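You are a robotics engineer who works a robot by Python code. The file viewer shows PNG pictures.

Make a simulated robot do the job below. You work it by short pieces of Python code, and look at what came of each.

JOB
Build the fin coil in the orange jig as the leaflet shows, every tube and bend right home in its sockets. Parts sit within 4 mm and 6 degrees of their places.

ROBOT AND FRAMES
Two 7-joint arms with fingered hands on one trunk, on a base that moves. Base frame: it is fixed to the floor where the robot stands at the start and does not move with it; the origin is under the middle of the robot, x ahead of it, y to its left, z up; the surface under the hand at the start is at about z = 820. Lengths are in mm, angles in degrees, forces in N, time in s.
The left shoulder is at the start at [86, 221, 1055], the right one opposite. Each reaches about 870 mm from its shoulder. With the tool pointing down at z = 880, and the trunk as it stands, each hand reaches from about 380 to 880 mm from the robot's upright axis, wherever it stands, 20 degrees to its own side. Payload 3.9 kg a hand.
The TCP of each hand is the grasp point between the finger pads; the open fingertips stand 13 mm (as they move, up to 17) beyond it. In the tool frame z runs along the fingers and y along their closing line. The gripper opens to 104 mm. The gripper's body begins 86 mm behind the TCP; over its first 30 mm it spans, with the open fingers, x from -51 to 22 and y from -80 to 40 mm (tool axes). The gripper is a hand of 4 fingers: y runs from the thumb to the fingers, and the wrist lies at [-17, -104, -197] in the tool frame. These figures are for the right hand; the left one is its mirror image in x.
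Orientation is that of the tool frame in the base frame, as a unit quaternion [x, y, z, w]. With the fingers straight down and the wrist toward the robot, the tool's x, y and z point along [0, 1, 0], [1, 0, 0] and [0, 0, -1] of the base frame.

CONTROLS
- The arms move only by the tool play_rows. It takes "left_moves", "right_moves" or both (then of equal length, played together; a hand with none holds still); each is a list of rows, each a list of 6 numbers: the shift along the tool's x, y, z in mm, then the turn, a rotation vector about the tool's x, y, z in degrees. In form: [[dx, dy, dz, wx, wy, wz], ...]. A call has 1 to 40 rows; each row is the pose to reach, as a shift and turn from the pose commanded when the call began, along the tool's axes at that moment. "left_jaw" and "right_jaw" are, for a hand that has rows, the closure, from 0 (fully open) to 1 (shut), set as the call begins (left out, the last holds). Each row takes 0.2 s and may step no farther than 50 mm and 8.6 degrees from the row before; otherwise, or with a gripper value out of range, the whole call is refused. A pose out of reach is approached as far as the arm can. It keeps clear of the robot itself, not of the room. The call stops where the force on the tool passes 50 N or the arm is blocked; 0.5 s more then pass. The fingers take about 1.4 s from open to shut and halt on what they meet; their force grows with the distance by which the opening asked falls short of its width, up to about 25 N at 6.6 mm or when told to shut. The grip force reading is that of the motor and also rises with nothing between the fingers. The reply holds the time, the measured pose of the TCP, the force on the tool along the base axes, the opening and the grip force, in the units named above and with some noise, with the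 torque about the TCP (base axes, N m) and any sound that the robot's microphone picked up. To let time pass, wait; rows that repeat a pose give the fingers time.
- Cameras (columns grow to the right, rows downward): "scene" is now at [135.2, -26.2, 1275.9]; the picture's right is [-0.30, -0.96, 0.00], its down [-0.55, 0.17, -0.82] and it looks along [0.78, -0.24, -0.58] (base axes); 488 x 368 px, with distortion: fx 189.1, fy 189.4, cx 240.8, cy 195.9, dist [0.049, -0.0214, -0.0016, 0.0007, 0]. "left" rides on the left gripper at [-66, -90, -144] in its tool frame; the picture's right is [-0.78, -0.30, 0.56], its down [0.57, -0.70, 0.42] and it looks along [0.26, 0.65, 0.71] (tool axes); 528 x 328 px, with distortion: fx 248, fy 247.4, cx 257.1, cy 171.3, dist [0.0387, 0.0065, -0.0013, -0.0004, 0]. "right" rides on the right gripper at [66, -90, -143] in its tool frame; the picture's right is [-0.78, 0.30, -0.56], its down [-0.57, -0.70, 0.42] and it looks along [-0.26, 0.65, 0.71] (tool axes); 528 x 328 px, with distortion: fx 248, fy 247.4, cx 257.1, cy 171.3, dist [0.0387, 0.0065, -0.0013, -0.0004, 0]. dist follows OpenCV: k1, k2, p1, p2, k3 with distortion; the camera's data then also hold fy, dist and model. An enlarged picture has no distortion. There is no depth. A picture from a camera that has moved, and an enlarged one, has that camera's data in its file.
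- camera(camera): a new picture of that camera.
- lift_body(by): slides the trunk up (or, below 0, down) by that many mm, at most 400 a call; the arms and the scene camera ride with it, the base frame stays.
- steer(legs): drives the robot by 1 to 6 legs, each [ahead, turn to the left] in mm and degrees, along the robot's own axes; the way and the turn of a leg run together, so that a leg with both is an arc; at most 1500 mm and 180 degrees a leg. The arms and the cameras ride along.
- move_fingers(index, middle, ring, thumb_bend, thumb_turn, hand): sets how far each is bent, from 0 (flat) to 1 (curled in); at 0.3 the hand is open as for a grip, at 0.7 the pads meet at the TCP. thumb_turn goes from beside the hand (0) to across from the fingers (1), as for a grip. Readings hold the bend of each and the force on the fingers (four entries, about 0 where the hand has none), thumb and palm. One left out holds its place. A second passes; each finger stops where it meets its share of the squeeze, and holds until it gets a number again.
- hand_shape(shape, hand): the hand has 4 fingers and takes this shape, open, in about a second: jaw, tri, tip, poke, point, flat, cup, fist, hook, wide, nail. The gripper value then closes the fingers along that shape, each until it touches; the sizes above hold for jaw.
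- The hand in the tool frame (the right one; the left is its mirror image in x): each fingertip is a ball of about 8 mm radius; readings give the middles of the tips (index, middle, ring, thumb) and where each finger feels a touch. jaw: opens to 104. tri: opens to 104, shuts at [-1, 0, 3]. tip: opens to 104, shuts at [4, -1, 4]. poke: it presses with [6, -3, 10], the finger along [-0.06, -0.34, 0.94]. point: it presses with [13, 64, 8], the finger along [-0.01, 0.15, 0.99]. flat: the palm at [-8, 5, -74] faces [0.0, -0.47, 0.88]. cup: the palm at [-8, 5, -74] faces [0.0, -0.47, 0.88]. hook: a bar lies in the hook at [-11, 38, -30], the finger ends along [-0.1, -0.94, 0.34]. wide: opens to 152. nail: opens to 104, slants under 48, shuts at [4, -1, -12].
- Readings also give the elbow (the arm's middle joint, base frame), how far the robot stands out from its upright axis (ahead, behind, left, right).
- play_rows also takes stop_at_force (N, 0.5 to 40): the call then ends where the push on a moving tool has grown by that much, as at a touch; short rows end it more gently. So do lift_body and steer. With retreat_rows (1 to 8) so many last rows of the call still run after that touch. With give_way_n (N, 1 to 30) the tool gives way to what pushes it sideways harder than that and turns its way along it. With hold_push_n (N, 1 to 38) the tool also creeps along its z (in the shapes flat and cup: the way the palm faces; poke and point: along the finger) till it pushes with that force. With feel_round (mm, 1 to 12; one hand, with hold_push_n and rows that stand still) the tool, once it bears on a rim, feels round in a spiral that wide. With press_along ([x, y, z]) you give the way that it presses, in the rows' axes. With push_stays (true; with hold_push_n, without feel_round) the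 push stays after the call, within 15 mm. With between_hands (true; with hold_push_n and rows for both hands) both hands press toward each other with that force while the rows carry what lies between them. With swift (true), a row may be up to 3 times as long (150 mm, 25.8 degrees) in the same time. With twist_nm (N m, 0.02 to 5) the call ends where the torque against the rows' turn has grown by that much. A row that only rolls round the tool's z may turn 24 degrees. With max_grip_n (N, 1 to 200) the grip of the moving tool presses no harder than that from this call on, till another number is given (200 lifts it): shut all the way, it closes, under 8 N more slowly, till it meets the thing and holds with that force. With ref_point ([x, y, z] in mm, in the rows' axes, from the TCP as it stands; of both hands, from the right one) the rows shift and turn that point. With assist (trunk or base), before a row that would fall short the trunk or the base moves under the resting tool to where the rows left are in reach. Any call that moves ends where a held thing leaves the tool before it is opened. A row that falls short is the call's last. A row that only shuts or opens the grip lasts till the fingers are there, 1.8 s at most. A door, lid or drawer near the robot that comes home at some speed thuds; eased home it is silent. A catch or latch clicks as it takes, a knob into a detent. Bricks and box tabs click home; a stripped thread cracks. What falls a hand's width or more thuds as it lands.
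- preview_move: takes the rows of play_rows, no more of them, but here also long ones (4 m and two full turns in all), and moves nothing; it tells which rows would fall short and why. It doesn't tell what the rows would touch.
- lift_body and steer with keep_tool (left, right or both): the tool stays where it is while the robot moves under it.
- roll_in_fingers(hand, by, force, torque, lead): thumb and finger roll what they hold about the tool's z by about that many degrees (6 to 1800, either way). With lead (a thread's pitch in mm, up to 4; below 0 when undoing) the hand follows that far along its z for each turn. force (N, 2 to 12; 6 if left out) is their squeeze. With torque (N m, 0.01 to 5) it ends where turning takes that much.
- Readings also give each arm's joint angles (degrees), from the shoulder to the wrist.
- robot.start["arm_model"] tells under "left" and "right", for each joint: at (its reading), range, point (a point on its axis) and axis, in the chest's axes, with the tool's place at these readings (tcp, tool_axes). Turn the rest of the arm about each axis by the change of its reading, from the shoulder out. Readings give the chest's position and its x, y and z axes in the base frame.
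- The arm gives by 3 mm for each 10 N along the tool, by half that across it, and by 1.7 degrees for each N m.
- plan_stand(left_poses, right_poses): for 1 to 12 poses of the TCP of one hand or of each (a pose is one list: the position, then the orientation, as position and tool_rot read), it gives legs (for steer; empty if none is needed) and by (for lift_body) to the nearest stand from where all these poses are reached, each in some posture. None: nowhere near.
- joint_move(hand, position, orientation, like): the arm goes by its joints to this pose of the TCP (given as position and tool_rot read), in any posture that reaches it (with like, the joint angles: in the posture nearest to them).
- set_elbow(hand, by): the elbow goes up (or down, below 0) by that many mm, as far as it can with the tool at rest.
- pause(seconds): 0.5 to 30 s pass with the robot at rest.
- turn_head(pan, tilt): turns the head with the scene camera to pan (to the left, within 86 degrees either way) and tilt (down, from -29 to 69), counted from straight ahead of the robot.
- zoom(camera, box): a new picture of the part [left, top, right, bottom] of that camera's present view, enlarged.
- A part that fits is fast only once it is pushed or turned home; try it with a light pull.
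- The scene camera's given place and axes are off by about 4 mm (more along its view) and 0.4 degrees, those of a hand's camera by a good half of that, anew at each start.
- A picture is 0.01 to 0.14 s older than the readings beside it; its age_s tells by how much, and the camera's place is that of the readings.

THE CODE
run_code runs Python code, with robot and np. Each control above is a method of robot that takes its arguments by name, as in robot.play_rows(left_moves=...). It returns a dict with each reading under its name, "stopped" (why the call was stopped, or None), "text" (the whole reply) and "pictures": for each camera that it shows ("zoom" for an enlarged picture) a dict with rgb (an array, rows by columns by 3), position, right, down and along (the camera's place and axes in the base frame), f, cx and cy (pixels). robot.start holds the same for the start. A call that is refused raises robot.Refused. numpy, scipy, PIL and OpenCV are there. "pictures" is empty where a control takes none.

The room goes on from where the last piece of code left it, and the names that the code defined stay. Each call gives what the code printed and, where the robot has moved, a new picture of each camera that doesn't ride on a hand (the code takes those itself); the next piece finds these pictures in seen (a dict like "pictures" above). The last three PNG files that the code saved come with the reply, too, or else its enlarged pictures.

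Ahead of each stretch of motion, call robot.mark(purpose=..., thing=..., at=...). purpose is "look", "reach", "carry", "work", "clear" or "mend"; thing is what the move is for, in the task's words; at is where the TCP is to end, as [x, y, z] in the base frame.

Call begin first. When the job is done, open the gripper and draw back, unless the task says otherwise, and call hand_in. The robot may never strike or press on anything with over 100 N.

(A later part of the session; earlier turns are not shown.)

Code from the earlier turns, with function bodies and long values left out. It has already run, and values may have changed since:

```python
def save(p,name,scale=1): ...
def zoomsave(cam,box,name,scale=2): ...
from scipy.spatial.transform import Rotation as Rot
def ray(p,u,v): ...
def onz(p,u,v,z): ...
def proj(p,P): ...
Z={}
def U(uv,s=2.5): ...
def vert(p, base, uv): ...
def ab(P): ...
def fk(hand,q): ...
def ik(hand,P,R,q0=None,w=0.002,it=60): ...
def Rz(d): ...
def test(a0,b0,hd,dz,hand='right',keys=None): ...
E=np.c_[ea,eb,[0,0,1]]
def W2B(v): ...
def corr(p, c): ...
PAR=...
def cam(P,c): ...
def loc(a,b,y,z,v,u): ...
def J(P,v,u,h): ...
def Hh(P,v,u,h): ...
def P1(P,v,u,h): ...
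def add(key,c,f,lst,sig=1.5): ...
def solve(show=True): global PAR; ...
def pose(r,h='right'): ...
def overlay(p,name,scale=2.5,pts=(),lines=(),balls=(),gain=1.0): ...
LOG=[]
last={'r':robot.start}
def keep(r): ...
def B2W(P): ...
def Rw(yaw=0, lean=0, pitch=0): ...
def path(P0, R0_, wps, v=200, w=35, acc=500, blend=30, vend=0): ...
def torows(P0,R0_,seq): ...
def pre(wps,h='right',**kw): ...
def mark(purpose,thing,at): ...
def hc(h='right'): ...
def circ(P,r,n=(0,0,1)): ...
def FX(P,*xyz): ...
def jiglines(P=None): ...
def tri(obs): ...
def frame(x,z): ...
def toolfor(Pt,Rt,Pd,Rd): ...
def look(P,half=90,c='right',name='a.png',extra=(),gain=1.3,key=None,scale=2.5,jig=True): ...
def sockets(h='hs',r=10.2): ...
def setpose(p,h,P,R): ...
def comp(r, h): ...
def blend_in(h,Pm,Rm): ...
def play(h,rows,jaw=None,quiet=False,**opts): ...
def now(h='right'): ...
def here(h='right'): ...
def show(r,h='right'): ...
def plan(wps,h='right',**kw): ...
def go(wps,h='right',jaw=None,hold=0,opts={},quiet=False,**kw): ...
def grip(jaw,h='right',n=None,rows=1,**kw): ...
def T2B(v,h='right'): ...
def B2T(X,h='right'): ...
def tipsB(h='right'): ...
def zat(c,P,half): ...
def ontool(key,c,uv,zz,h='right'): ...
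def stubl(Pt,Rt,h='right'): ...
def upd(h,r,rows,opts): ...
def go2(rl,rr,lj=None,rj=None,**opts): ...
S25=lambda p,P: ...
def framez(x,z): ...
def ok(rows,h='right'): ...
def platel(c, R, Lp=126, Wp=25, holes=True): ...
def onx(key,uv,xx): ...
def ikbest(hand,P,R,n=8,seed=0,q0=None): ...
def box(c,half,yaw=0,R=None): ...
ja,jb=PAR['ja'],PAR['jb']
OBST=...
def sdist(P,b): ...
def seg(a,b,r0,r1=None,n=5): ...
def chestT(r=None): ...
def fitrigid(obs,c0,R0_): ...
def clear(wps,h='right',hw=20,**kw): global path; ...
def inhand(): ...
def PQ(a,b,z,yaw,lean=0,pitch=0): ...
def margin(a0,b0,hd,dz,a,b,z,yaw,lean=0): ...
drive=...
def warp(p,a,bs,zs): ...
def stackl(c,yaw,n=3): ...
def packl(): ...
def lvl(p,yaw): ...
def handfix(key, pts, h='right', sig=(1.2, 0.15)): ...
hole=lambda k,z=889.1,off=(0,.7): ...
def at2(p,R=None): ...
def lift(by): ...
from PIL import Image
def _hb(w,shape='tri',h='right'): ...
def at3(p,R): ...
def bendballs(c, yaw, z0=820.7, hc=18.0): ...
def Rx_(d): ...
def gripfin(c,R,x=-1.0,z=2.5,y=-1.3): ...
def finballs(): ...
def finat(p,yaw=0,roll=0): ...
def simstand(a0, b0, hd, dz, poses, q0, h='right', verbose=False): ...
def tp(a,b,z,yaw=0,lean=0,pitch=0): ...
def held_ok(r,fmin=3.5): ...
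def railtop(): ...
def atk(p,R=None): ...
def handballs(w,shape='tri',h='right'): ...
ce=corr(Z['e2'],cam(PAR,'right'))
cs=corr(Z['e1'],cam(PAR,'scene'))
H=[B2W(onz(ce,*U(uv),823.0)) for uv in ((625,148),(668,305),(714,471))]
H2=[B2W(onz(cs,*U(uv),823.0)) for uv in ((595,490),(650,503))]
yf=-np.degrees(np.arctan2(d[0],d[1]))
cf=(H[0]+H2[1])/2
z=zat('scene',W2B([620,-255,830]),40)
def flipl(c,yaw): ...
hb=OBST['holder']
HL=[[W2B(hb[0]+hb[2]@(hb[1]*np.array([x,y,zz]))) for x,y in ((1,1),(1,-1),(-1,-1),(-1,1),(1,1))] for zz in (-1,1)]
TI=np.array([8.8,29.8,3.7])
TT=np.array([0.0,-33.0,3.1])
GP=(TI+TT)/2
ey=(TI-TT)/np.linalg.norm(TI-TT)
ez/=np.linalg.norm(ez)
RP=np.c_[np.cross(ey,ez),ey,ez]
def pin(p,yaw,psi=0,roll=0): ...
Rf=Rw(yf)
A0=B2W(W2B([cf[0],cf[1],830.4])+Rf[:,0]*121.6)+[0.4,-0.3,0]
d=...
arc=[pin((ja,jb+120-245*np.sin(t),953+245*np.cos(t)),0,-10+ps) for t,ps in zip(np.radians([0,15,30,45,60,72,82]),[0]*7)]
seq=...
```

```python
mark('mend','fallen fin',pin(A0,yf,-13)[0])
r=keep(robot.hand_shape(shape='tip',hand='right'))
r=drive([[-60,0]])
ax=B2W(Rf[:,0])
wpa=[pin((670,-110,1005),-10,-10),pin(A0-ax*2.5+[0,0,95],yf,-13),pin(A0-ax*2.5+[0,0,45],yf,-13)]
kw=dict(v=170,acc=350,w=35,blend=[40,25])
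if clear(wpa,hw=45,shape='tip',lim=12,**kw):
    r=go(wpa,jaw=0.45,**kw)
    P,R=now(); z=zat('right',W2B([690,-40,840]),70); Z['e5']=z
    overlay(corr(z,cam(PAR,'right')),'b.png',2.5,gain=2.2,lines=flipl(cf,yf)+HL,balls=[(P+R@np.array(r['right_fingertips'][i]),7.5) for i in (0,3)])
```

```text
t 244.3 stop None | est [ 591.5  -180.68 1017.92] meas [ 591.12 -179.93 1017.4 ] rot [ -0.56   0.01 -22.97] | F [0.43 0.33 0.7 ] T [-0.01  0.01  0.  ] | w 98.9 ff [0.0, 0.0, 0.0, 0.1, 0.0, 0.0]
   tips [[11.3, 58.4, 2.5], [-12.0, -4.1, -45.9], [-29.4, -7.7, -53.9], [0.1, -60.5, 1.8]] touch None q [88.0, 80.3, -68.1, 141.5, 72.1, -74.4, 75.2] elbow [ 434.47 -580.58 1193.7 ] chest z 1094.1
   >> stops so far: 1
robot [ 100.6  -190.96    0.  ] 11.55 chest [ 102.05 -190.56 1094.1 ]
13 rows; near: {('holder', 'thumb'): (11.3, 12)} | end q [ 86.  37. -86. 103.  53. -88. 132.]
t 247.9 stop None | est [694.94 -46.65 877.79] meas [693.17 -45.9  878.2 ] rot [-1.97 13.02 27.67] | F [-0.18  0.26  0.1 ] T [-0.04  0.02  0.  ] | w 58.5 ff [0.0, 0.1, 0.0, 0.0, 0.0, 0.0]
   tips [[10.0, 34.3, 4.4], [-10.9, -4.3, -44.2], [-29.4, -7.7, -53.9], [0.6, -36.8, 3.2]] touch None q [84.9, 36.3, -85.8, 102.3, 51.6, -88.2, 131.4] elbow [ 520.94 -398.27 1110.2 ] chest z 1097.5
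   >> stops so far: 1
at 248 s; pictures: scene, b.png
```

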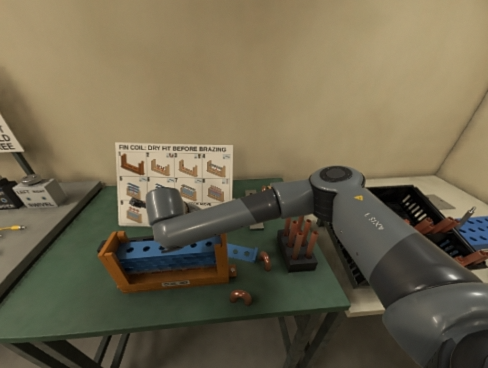

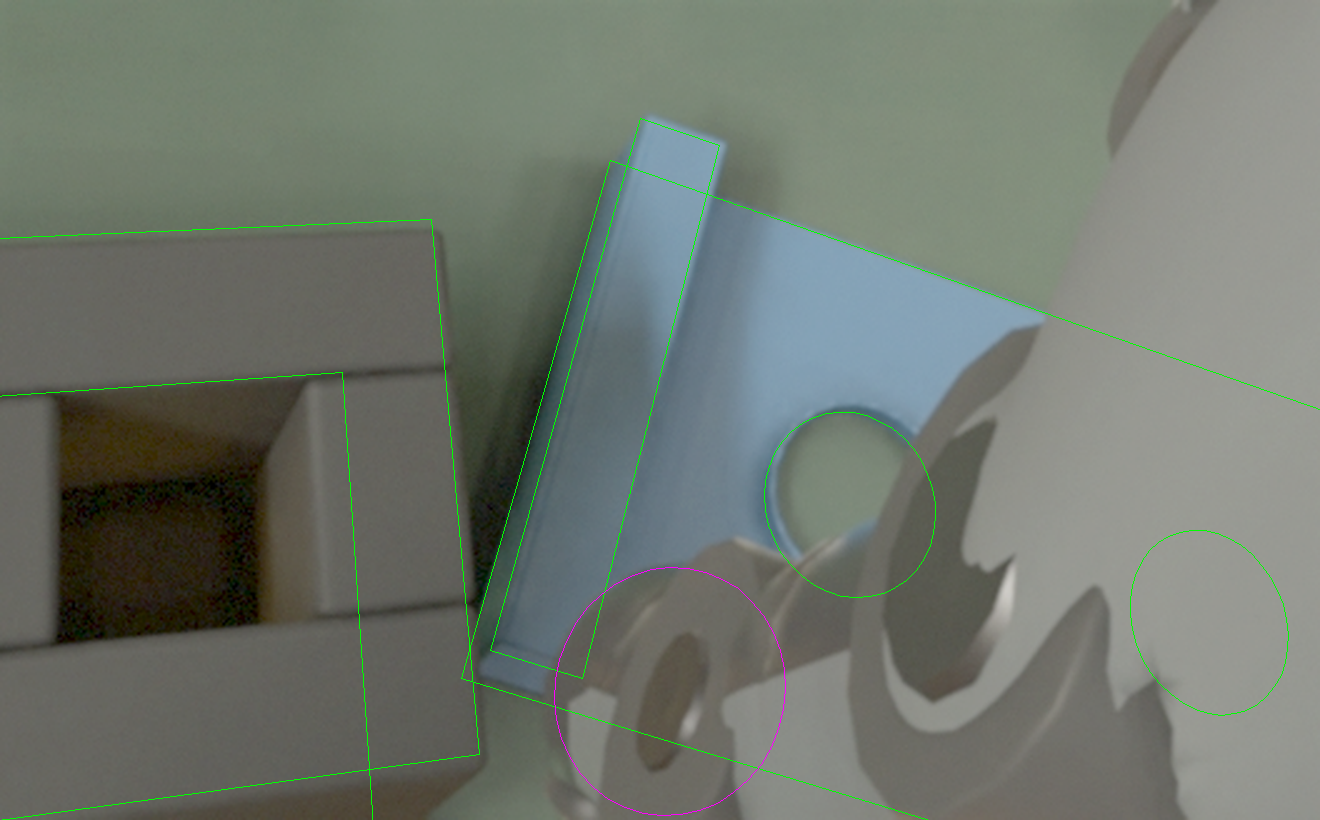

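```python
A0=A0+[0.2,-0.2,0]; A0[2]=830.8
r=go([pin(A0-ax*2.8+[0,0,20],yf,-13),pin(A0-ax*2.8,yf,-13)],v=40,blend=3,opts=dict(stop_at_force=2.2))
P,R=now(); print([B2W(P+R@np.array(r['right_fingertips'][i])).round(1) for i in (0,3)])
z=zat('right',W2B([695,-40,832]),60); Z['e6']=z
overlay(corr(z,cam(PAR,'right')),'b.png',2.5,gain=2.2,lines=flipl(cf,yf)+HL,balls=[(P+R@np.array(r['right_fingertips'][i]),7.5) for i in (0,3)])
```

```text
t 250.2 stop None | est [695.63 -47.73 833.47] meas [695.27 -47.08 834.4 ] rot [-2.02 13.03 27.68] | F [-0.24  0.87  0.4 ] T [-0.02 -0.01  0.01] | w 58.5 ff [0.0, 0.1, 0.0, 0.0, 0.0, 0.1]
   tips [[10.0, 34.3, 4.4], [-10.9, -4.3, -44.2], [-29.4, -7.7, -53.9], [0.6, -36.8, 3.2]] touch None q [82.1, 34.7, -89.3, 100.3, 47.8, -84.9, 133.6] elbow [ 523.97 -395.03 1093.6 ] chest z 1096.3
   >> the right forearm leant on something, up to 5 N
   >> stops so far: 1
[array([730.9, -54.1, 830.7]), array([663.6, -29.5, 831.2])]
at 250 s; pictures: scene, b.png
```

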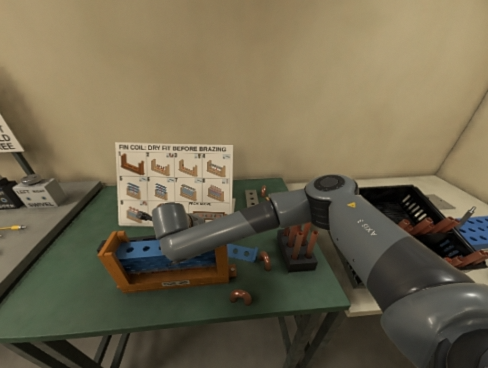

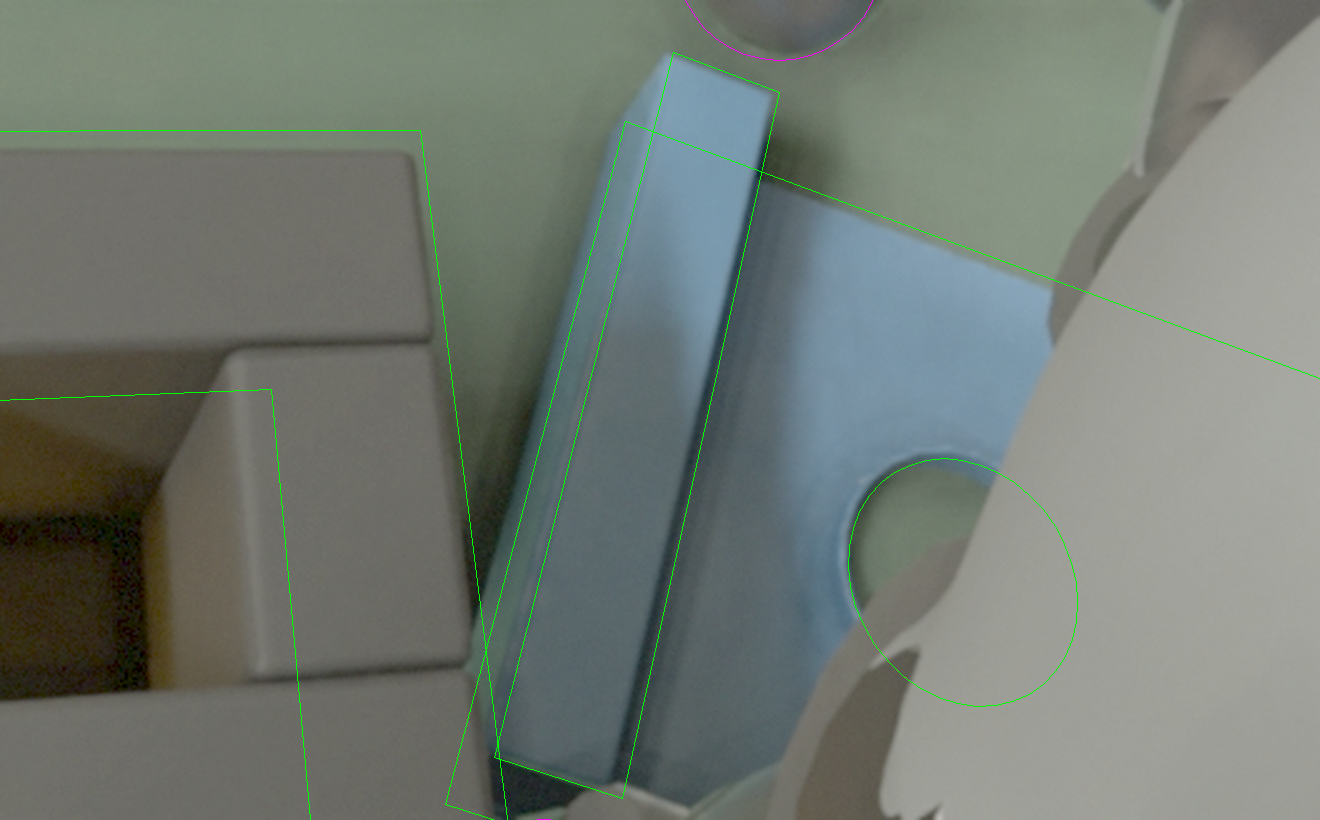

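```python
z=zat('scene',W2B([570,-100,970]),110); Z['e7']=z
overlay(corr(z,cam(PAR,'scene')),'a.png',2.5,gain=1.6,lines=platel(W2B([ja,jb,947]),Rw(PAR['jy']))+railtop())
q=np.array(last['r']['right_joint angles']); cp,cR=chestT(); p_,R_,pts,axs=fk('right',q)
print([B2W(cp+cR@x).round(0) for x in pts[3:]],[B2W(cR@x).round(2) for x in axs[4:]])
```

```text
[array([ 523., -395., 1094.]), array([ 545., -290., 1058.]), array([ 577.,  -54., 1025.]), array([611., -61., 981.])] [array([-0.07,  0.95, -0.3 ]), array([0.79, 0.24, 0.57]), array([ 0.61, -0.11, -0.79])]
at 250 s; pictures: a.png
```

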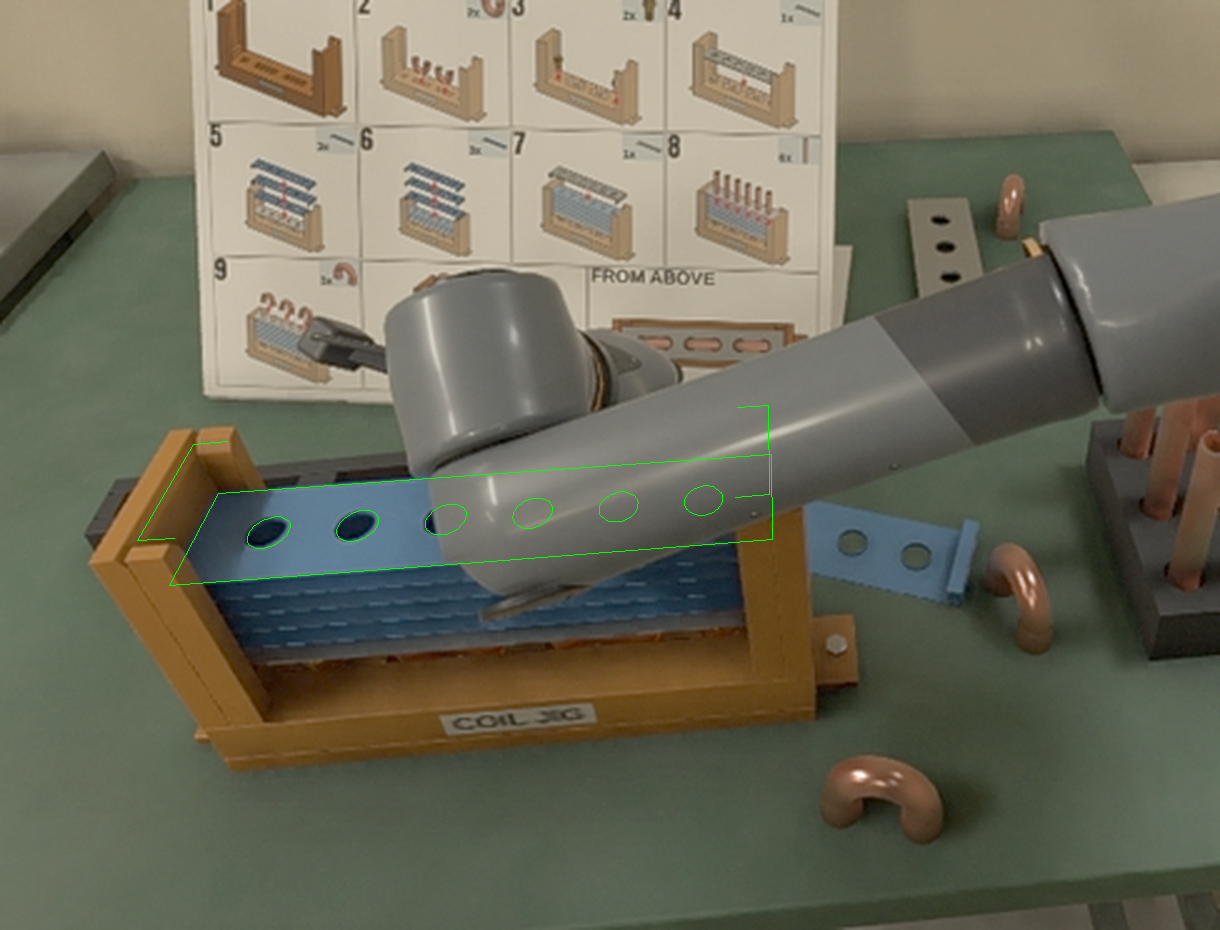

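```python
mark('mend','fallen fin',pin(A0-ax*1.0,yf,-7)[0])
r=go([pin(A0-ax*1.0+[0,0,-0.1],yf,-7)],jaw=0.68,hold=5,v=20,w=14,opts=dict(max_grip_n=3.5))
P,R=now(); print([B2W(P+R@np.array(r['right_fingertips'][i])).round(1) for i in (0,3)])
z=zat('right',W2B([695,-40,832]),65); Z['e6']=z
overlay(corr(z,cam(PAR,'right')),'b.png',2.5,gain=2.2,lines=flipl(cf,yf)+HL,balls=[(P+R@np.array(r['right_fingertips'][i]),7.5) for i in (0,3)])
```

```text
t 251.8 stop None | est [696.73 -46.21 833.87] meas [697.11 -46.25 834.5 ] rot [-1.22  6.98 27.75] | F [0.15 0.05 0.05] T [-0.    0.01  0.  ] | w 45.8 ff [3.4, 0.0, 0.0, 0.0, 3.4, 0.0]
   tips [[8.3, 28.1, 3.6], [-11.3, -4.0, -52.4], [-29.8, -6.5, -58.5], [0.8, -33.2, 2.5]] touch [[9.1, 22.5, 4.1], None, None, [1.1, -26.8, 2.8]] q [83.9, 31.0, -89.2, 95.6, 52.4, -88.5, 128.8] elbow [ 525.02 -374.78 1096.1 ] chest z 1096.2
   >> the right forearm leant on something, up to 6 N
   >> stops so far: 1
[array([725.6, -51.6, 831.1]), array([667.8, -29.8, 831.8])]
at 252 s; pictures: scene, b.png
```

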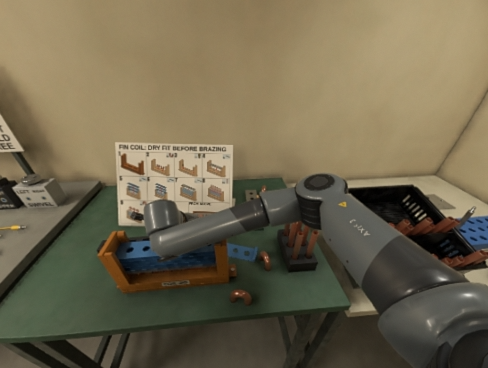

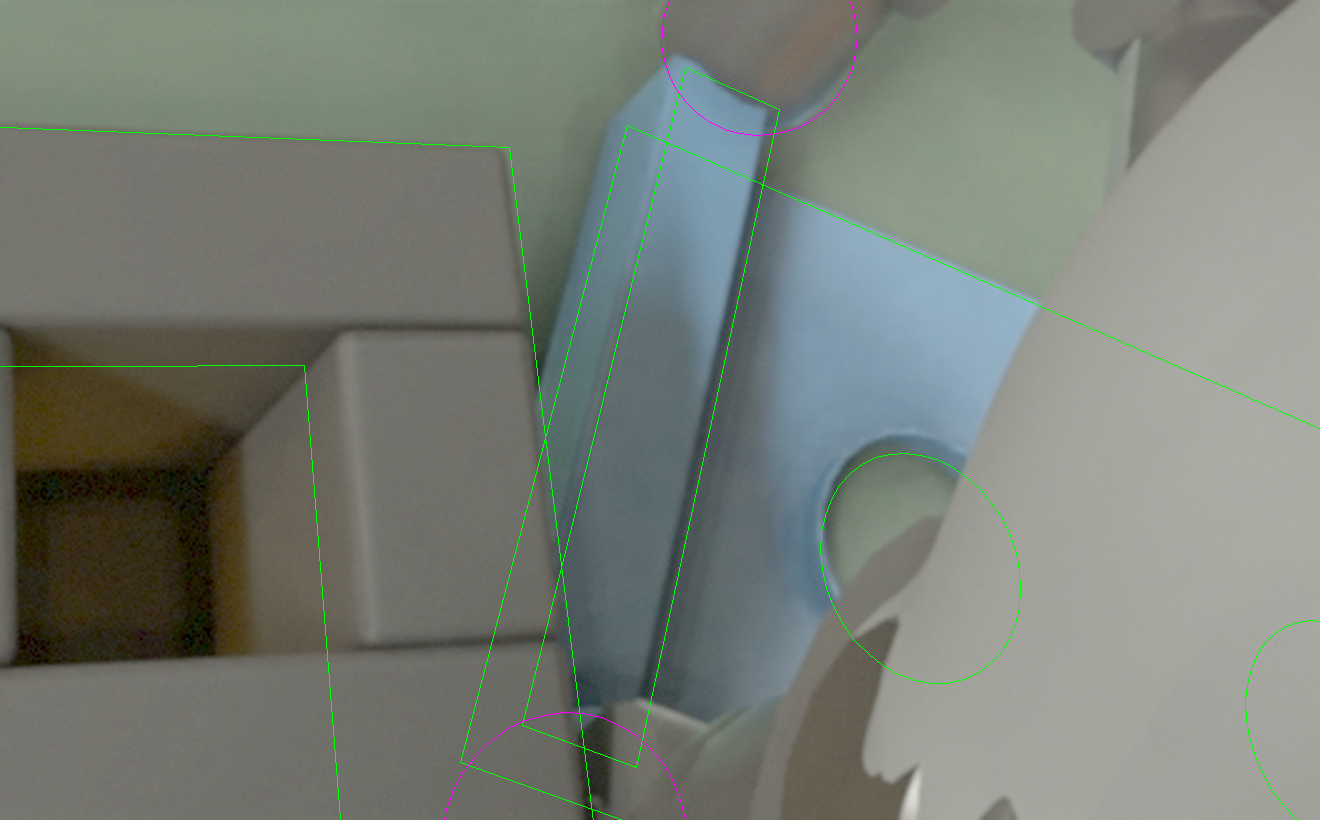

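```python
r_=last['r']; TI=np.array([8.4,28.3,3.7]); TT=np.array([0.5,-33.1,2.8]); GP=(TI+TT)/2
ey=(TI-TT)/np.linalg.norm(TI-TT); ez=np.array([0,0,1.])-ey*ey[2]; ez/=np.linalg.norm(ez); RP=np.c_[np.cross(ey,ez),ey,ez]
def pinnow():
    P,R=now(); return B2W(P+R@GP)
g0=pinnow(); print(g0)
wpl=[pin(g0+[0.5,-0.5,12],yf,-7),pin(g0+[-1,1,44],yf,-4),pin((683,-14,877),-16.5,0)]
kw=dict(v=45,acc=100,w=15,blend=[4,8])
if clear(wpl,hw=32,shape='tip',lim=8,**kw):
    mark('mend','fallen fin',wpl[-1][0])
    r=go(wpl,**kw)
    P,R=now()
    z=zat('right',W2B([683,-25,865]),65); Z['e8']=z
    overlay(corr(z,cam(PAR,'right')),'b.png',2.5,gain=2.2,lines=HL,balls=[(P+R@np.array(r['right_fingertips'][i]),7.5) for i in (0,3)])
    z=zat('scene',W2B([640,-150,860]),130); Z['e9']=z
    overlay(corr(z,cam(PAR,'scene')),'a.png',2.5,gain=1.6)
```

```text
[696.83 -40.82 831.21]
11 rows; near: {('holder', 'thumb'): (-2.0, 0), ('table', 'thumb'): (4.2, 0), ('table', 'index'): (3.8, 0)} | end q [ 90.  25. -87.  90.  60. -95. 120.]
t 254.2 stop None | est [683.26 -19.   880.01] meas [683.54 -18.38 880.1 ] rot [-0.77 -0.06 23.95] | F [-0.62  0.35 -1.5 ] T [-0.05  0.03  0.01] | w 45.8 ff [3.4, 0.0, 0.0, 0.0, 3.5, 0.0]
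   tips [[8.3, 28.1, 3.6], [-11.3, -4.0, -52.4], [-29.8, -6.5, -58.5], [0.8, -33.2, 2.5]] touch [[8.7, 23.1, 3.8], None, None, [1.5, -27.7, 3.5]] q [90.6, 25.4, -86.6, 90.4, 60.1, -95.1, 120.4] elbow [ 517.62 -334.17 1122.5 ] chest z 1094.3
   >> stops so far: 1
at 254 s; pictures: scene, b.png, a.png
```

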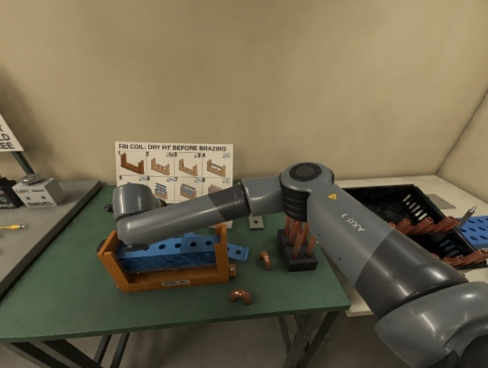

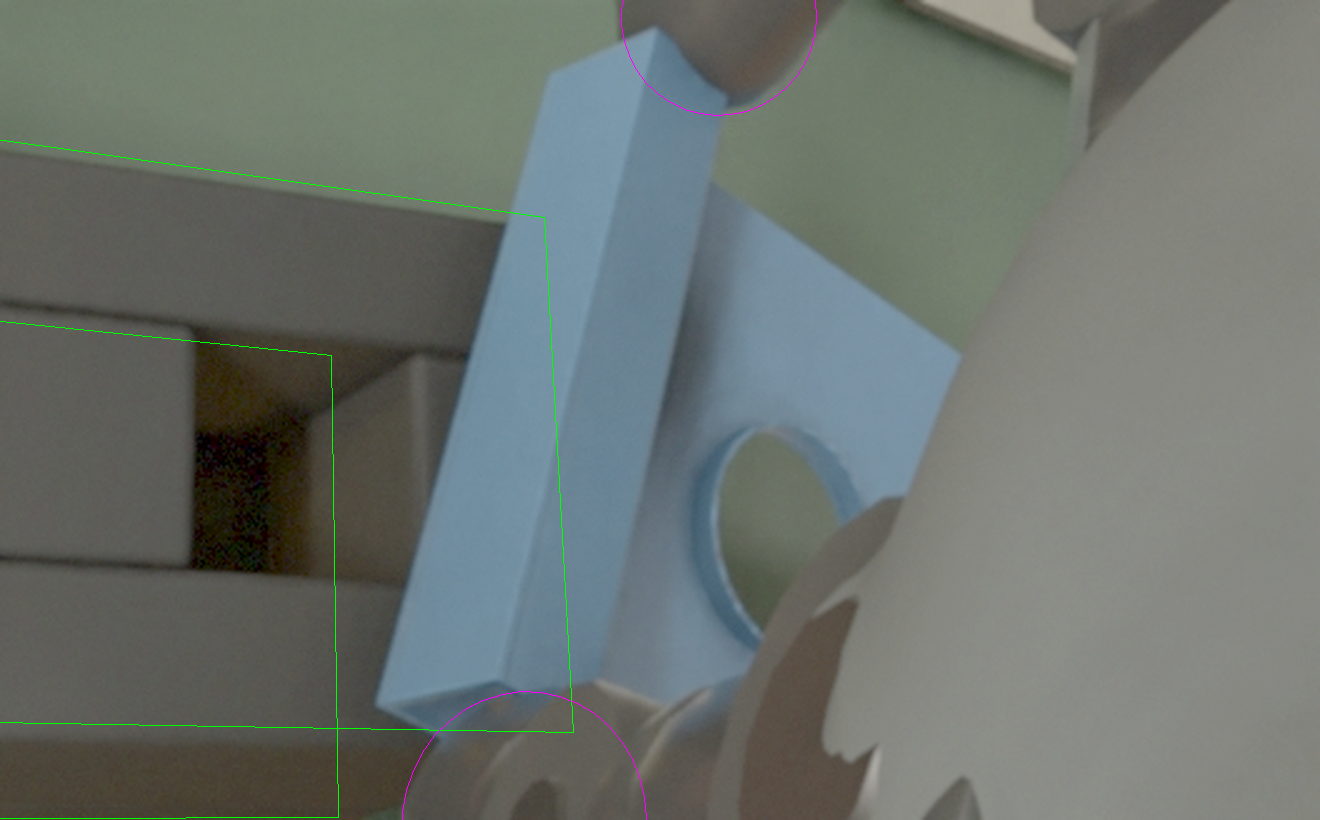

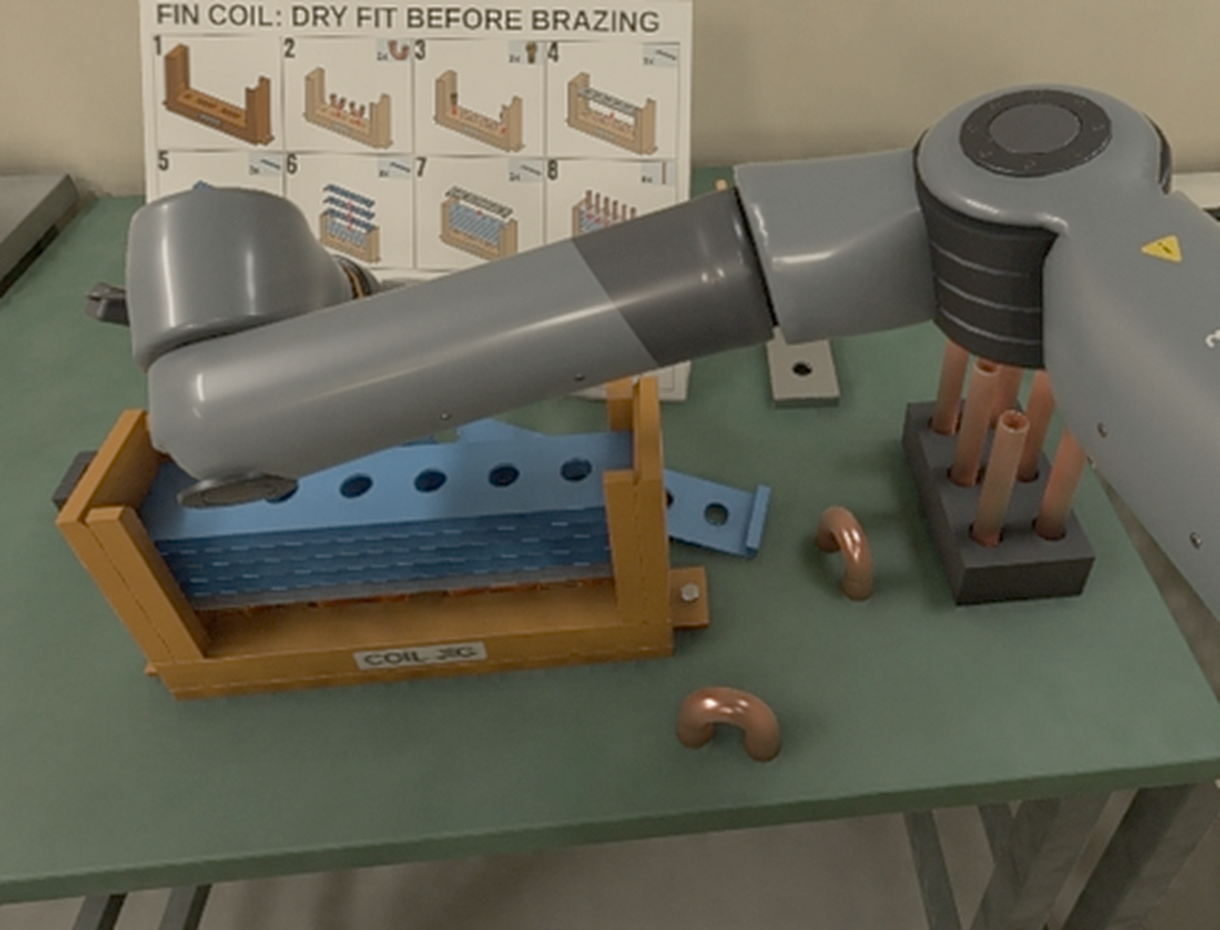

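```python
mark('mend','fallen fin',pin((683,-14,865.5),-16.5,0)[0])
r=go([pin((683,-14,865.5),-16.5,0)],v=12,acc=60,opts=dict(stop_at_force=7))
P,R=now(); print(pinnow())
z=zat('right',W2B([683,-20,862]),60); Z['e8']=z
overlay(corr(z,cam(PAR,'right')),'b.png',2.5,gain=2.2,lines=HL,balls=[(P+R@np.array(r['right_fingertips'][i]),7.5) for i in (0,3)])
```

```text
t 255.8 stop None | est [683.08 -18.89 869.19] meas [681.65 -18.29 869.8 ] rot [-0.76 -0.04 23.92] | F [0.22 1.41 1.5 ] T [ 0.04 -0.01  0.  ] | w 45.6 ff [3.0, 0.1, 0.1, 0.0, 3.0, 0.0]
   tips [[8.3, 28.1, 3.6], [-10.9, -3.6, -51.9], [-30.6, -6.5, -60.4], [0.3, -32.7, 1.9]] touch [[8.4, 23.7, 3.3], None, None, [0.8, -27.3, 1.0]] q [89.6, 24.8, -87.4, 90.1, 59.1, -94.4, 121.0] elbow [ 520.52 -333.76 1118.5 ] chest z 1094.3
   >> stops so far: 1
[682.73 -13.86 865.92]
at 256 s; pictures: scene, b.png
```

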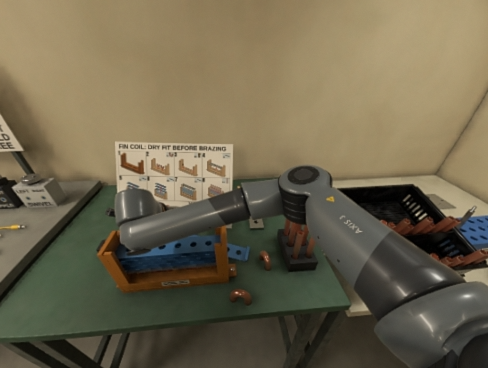

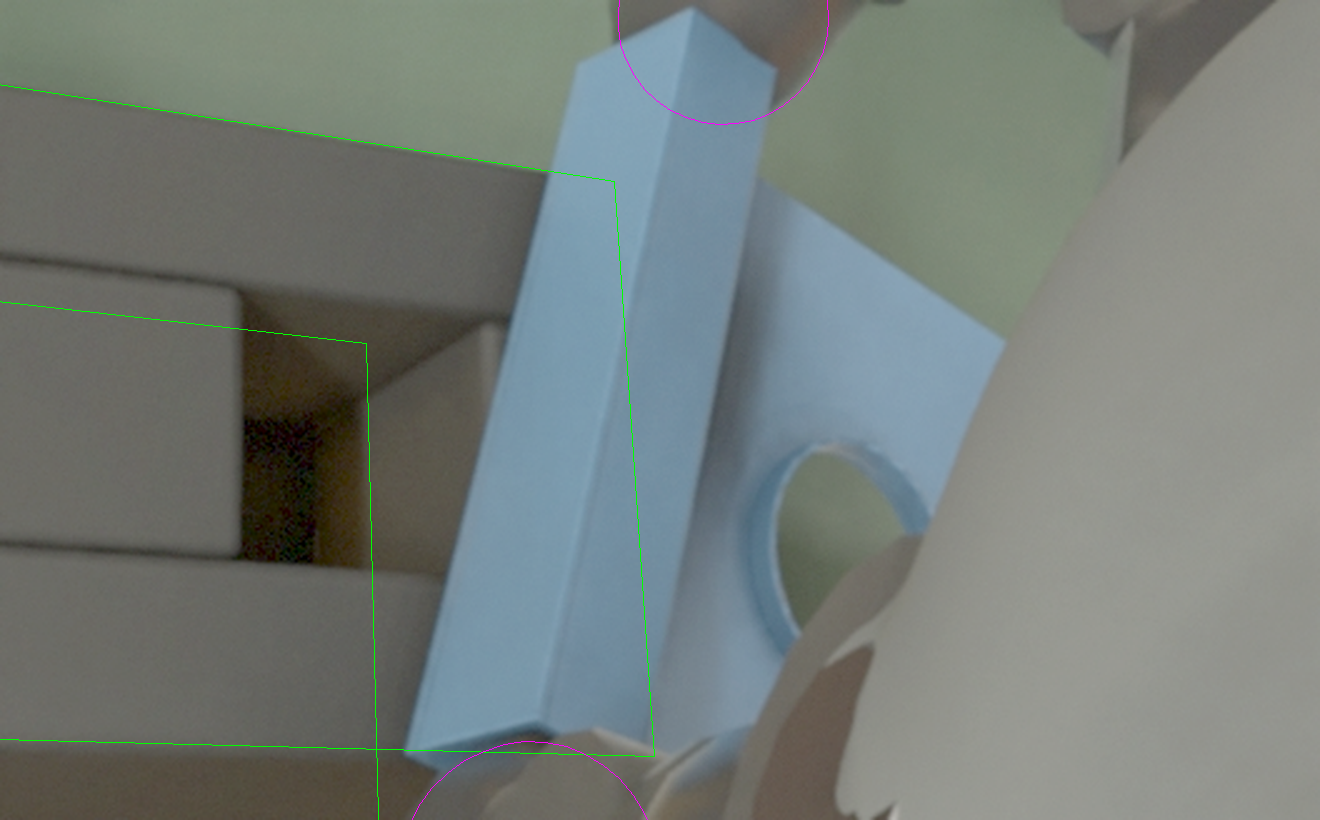

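```python
z=zat('scene',W2B([625,-235,830]),40); Z['e9']=z
overlay(corr(z,cam(PAR,'scene')),'a.png',2.5,gain=1.8)
# frame: origin at the outer bottom edge of the held end (sheet's outer face), x along the fin to the left, z down
R0f=Rw(-16.5,-9,0); c0f=W2B([684.5,-8,860.5])
obs=[('e8','right',(692,8),(0,25,-11.57)),('e8','right',(777,69),(-8,25,-11.57)),('e8','right',(577,65),(0,25,0)),('e8','right',(540,722),(0,-25,-11.57)),('e8','right',(403,752),(0,-25,0)),('e8','right',(846,545),(-31,0,-3))]
cE,RE=fitrigid(obs[:5],c0f,R0f); print(B2W(cE),Rot.from_matrix(Rw(0).T@RE).as_euler('ZYX',degrees=True))
P,R=now()
for i in (0,3): print(RE.T@(P+R@np.array(last['r']['right_fingertips'][i])-cE))
```

```text
rms px 1.7121327287328958
[684.28  -5.83 863.08] [16.95 11.24  2.6 ]
[-7.29 31.37 -5.83]
[ -7.67 -29.95  -4.04]
at 256 s; pictures: a.png
```

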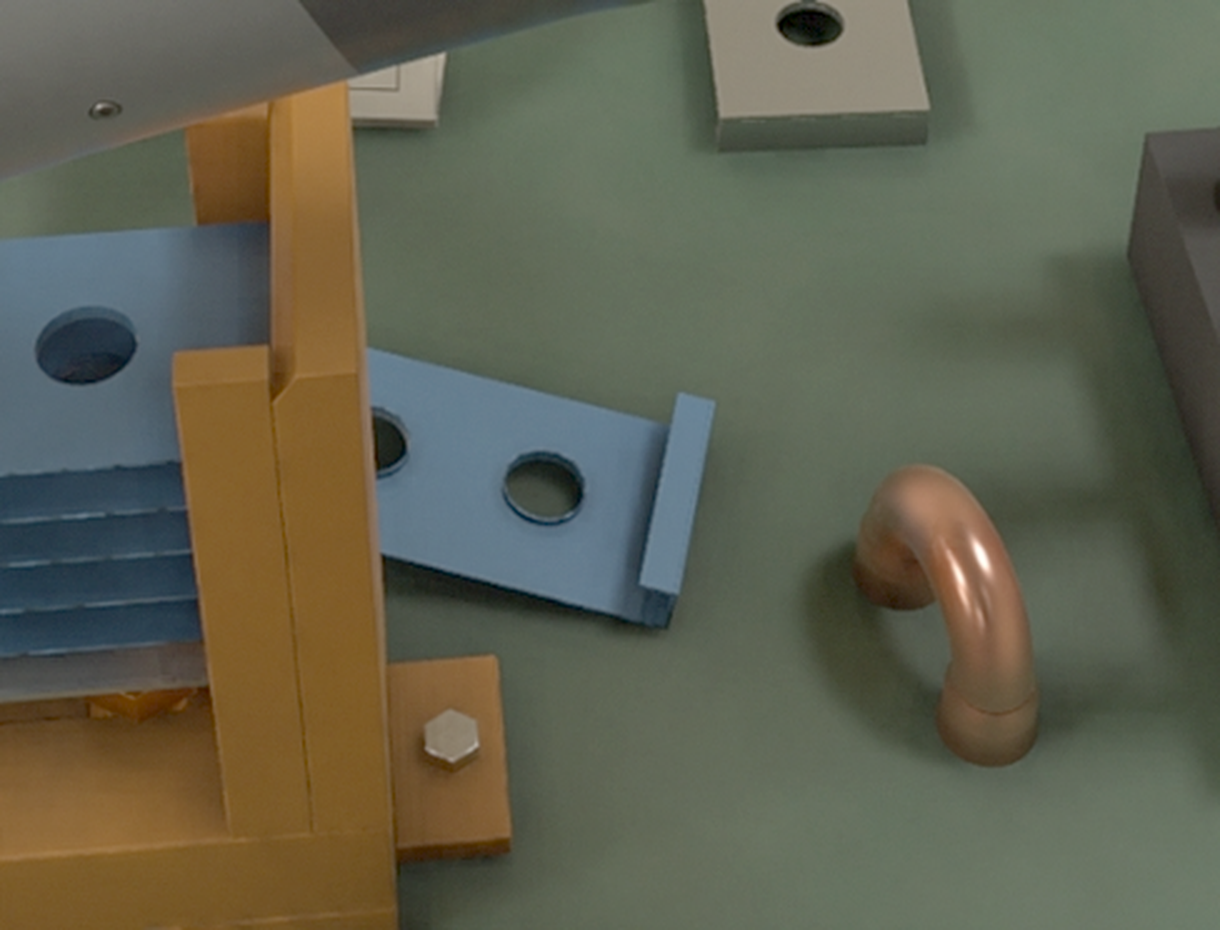

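```python
g0=pinnow(); axf=B2W(RE[:,0]); g1=g0+axf*2.6; g1[2]=866.6
r=go([pin(g0+[0,0,0.4],-16.5,0)],jaw=0.47,v=10)
r=go([pin(g1,-16.5,0)],v=15)
P,R=now()
z=zat('right',W2B([683,-15,865]),62); Z['e10']=z
overlay(corr(z,cam(PAR,'right')),'b.png',2.5,gain=2.2,lines=HL+[[cE+RE@np.array(p) for p in ((-8,y,-11.57),(0,y,-11.57),(0,y,0),(-30,y,0))] for y in (-25,25)],balls=[(P+R@np.array(r['right_fingertips'][i]),7.5) for i in (0,3)])
```

```text
t 256.5 stop None | est [683.28 -18.64 869.85] meas [681.97 -19.45 870.5 ] rot [-0.99 -0.22 23.73] | F [ 0.03  0.63 -0.1 ] T [0.03 0.02 0.02] | w 47.8 ff [0.0, 0.0, 0.0, 0.0, 0.1, 0.0]
   tips [[9.2, 28.8, 3.9], [-11.6, -3.9, -52.3], [-29.6, -6.8, -59.6], [0.3, -34.6, 3.0]] touch None q [89.8, 24.7, -87.6, 90.1, 58.8, -94.6, 120.6] elbow [ 519.93 -333.51 1117.7 ] chest z 1094.2
   >> stops so far: 1
t 257.2 stop None | est [683.59 -16.02 869.81] meas [683.41 -15.72 869.8 ] rot [-0.89 -0.16 23.79] | F [-0.58 -0.89 -0.1 ] T [ 0.01  0.01 -0.02] | w 54.8 ff [0.0, 0.0, 0.1, 0.0, 0.1, 0.0]
   tips [[9.9, 34.7, 3.9], [-11.9, -4.4, -45.8], [-30.1, -6.6, -55.0], [0.3, -37.8, 3.2]] touch None q [89.9, 24.2, -87.4, 89.4, 59.0, -94.6, 120.5] elbow [ 518.19 -331.41 1116.9 ] chest z 1094.3
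   >> stops so far: 1
at 257 s; pictures: scene, b.png
```

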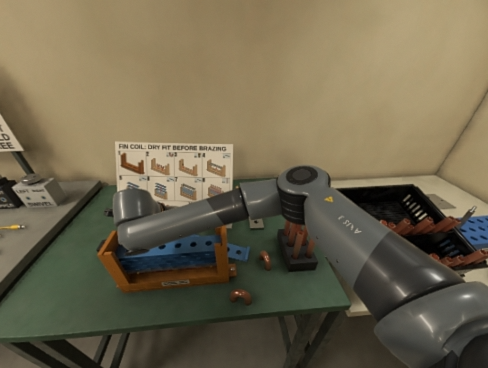

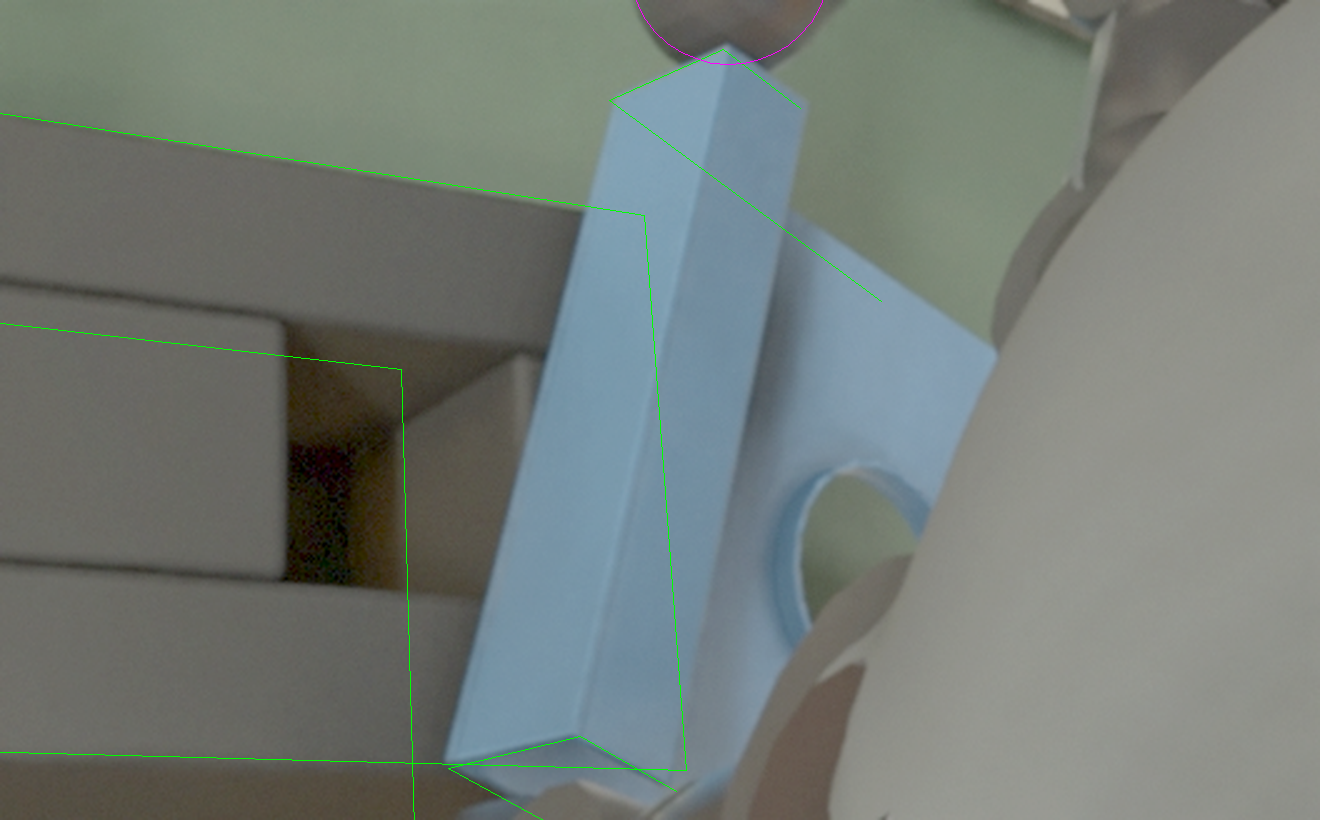

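```python
r=grip(0.70,n=3.5,rows=6)
g0=pinnow(); print(g0)
if r['right_finger forces'][0]>2:
    wpl=[pin(g0+[-1,-2,14],-16.5,0),pin((679,-32,950),-15,6)]
    mark('mend','fallen fin',wpl[-1][0])
    r=go(wpl,v=60,acc=100,w=15,blend=5)
z=zat('scene',W2B([650,-130,880]),130); Z['e11']=z
overlay(corr(z,cam(PAR,'scene')),'a.png',2.5,gain=1.6)
P,R=now(); z=zat('right',W2B(pinnow()),62); Z['e12']=z
overlay(corr(z,cam(PAR,'right')),'b.png',2.5,gain=2.0,balls=[(P+R@np.array(r['right_fingertips'][i]),7.5) for i in (0,3)])
```

```text
t 258.8 stop None | est [683.51 -15.86 869.72] meas [683.57 -15.88 869.7 ] rot [-0.91 -0.21 23.77] | F [-0.05 -0.01 -0.45] T [-0.    0.01 -0.02] | w 44.7 ff [3.5, 0.0, 0.1, 0.1, 3.6, 0.0]
   tips [[8.6, 28.7, 3.9], [-11.3, -3.9, -51.3], [-30.6, -6.4, -59.8], [0.2, -31.7, 2.3]] touch [[11.6, 24.1, 2.6], None, None, [1.6, -25.9, 2.2]] q [89.9, 24.2, -87.4, 89.4, 59.0, -94.6, 120.5] elbow [ 518.19 -331.41 1116.9 ] chest z 1094.3
   >> stops so far: 1
[683.15 -10.84 866.43]
t 261.4 stop None | est [679.63 -37.18 953.75] meas [679.21 -39.14 953.6 ] rot [-0.41 -5.93 22.3 ] | F [-0.3   0.33  0.8 ] T [ 0.02 -0.01 -0.01] | w 43.9 ff [3.0, 0.1, 0.1, 0.0, 2.8, 0.0]
   tips [[8.8, 27.5, 4.2], [-11.3, -3.9, -51.3], [-30.6, -6.4, -59.8], [-0.8, -32.0, 3.1]] touch [[9.2, 24.8, 2.1], None, None, [0.2, -25.3, 1.5]] q [97.0, 28.5, -82.3, 91.7, 66.9, -102.8, 112.3] elbow [ 514.01 -338.71 1160.3 ] chest z 1091.4
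   >> stops so far: 1
at 261 s; pictures: scene, a.png, b.png
```

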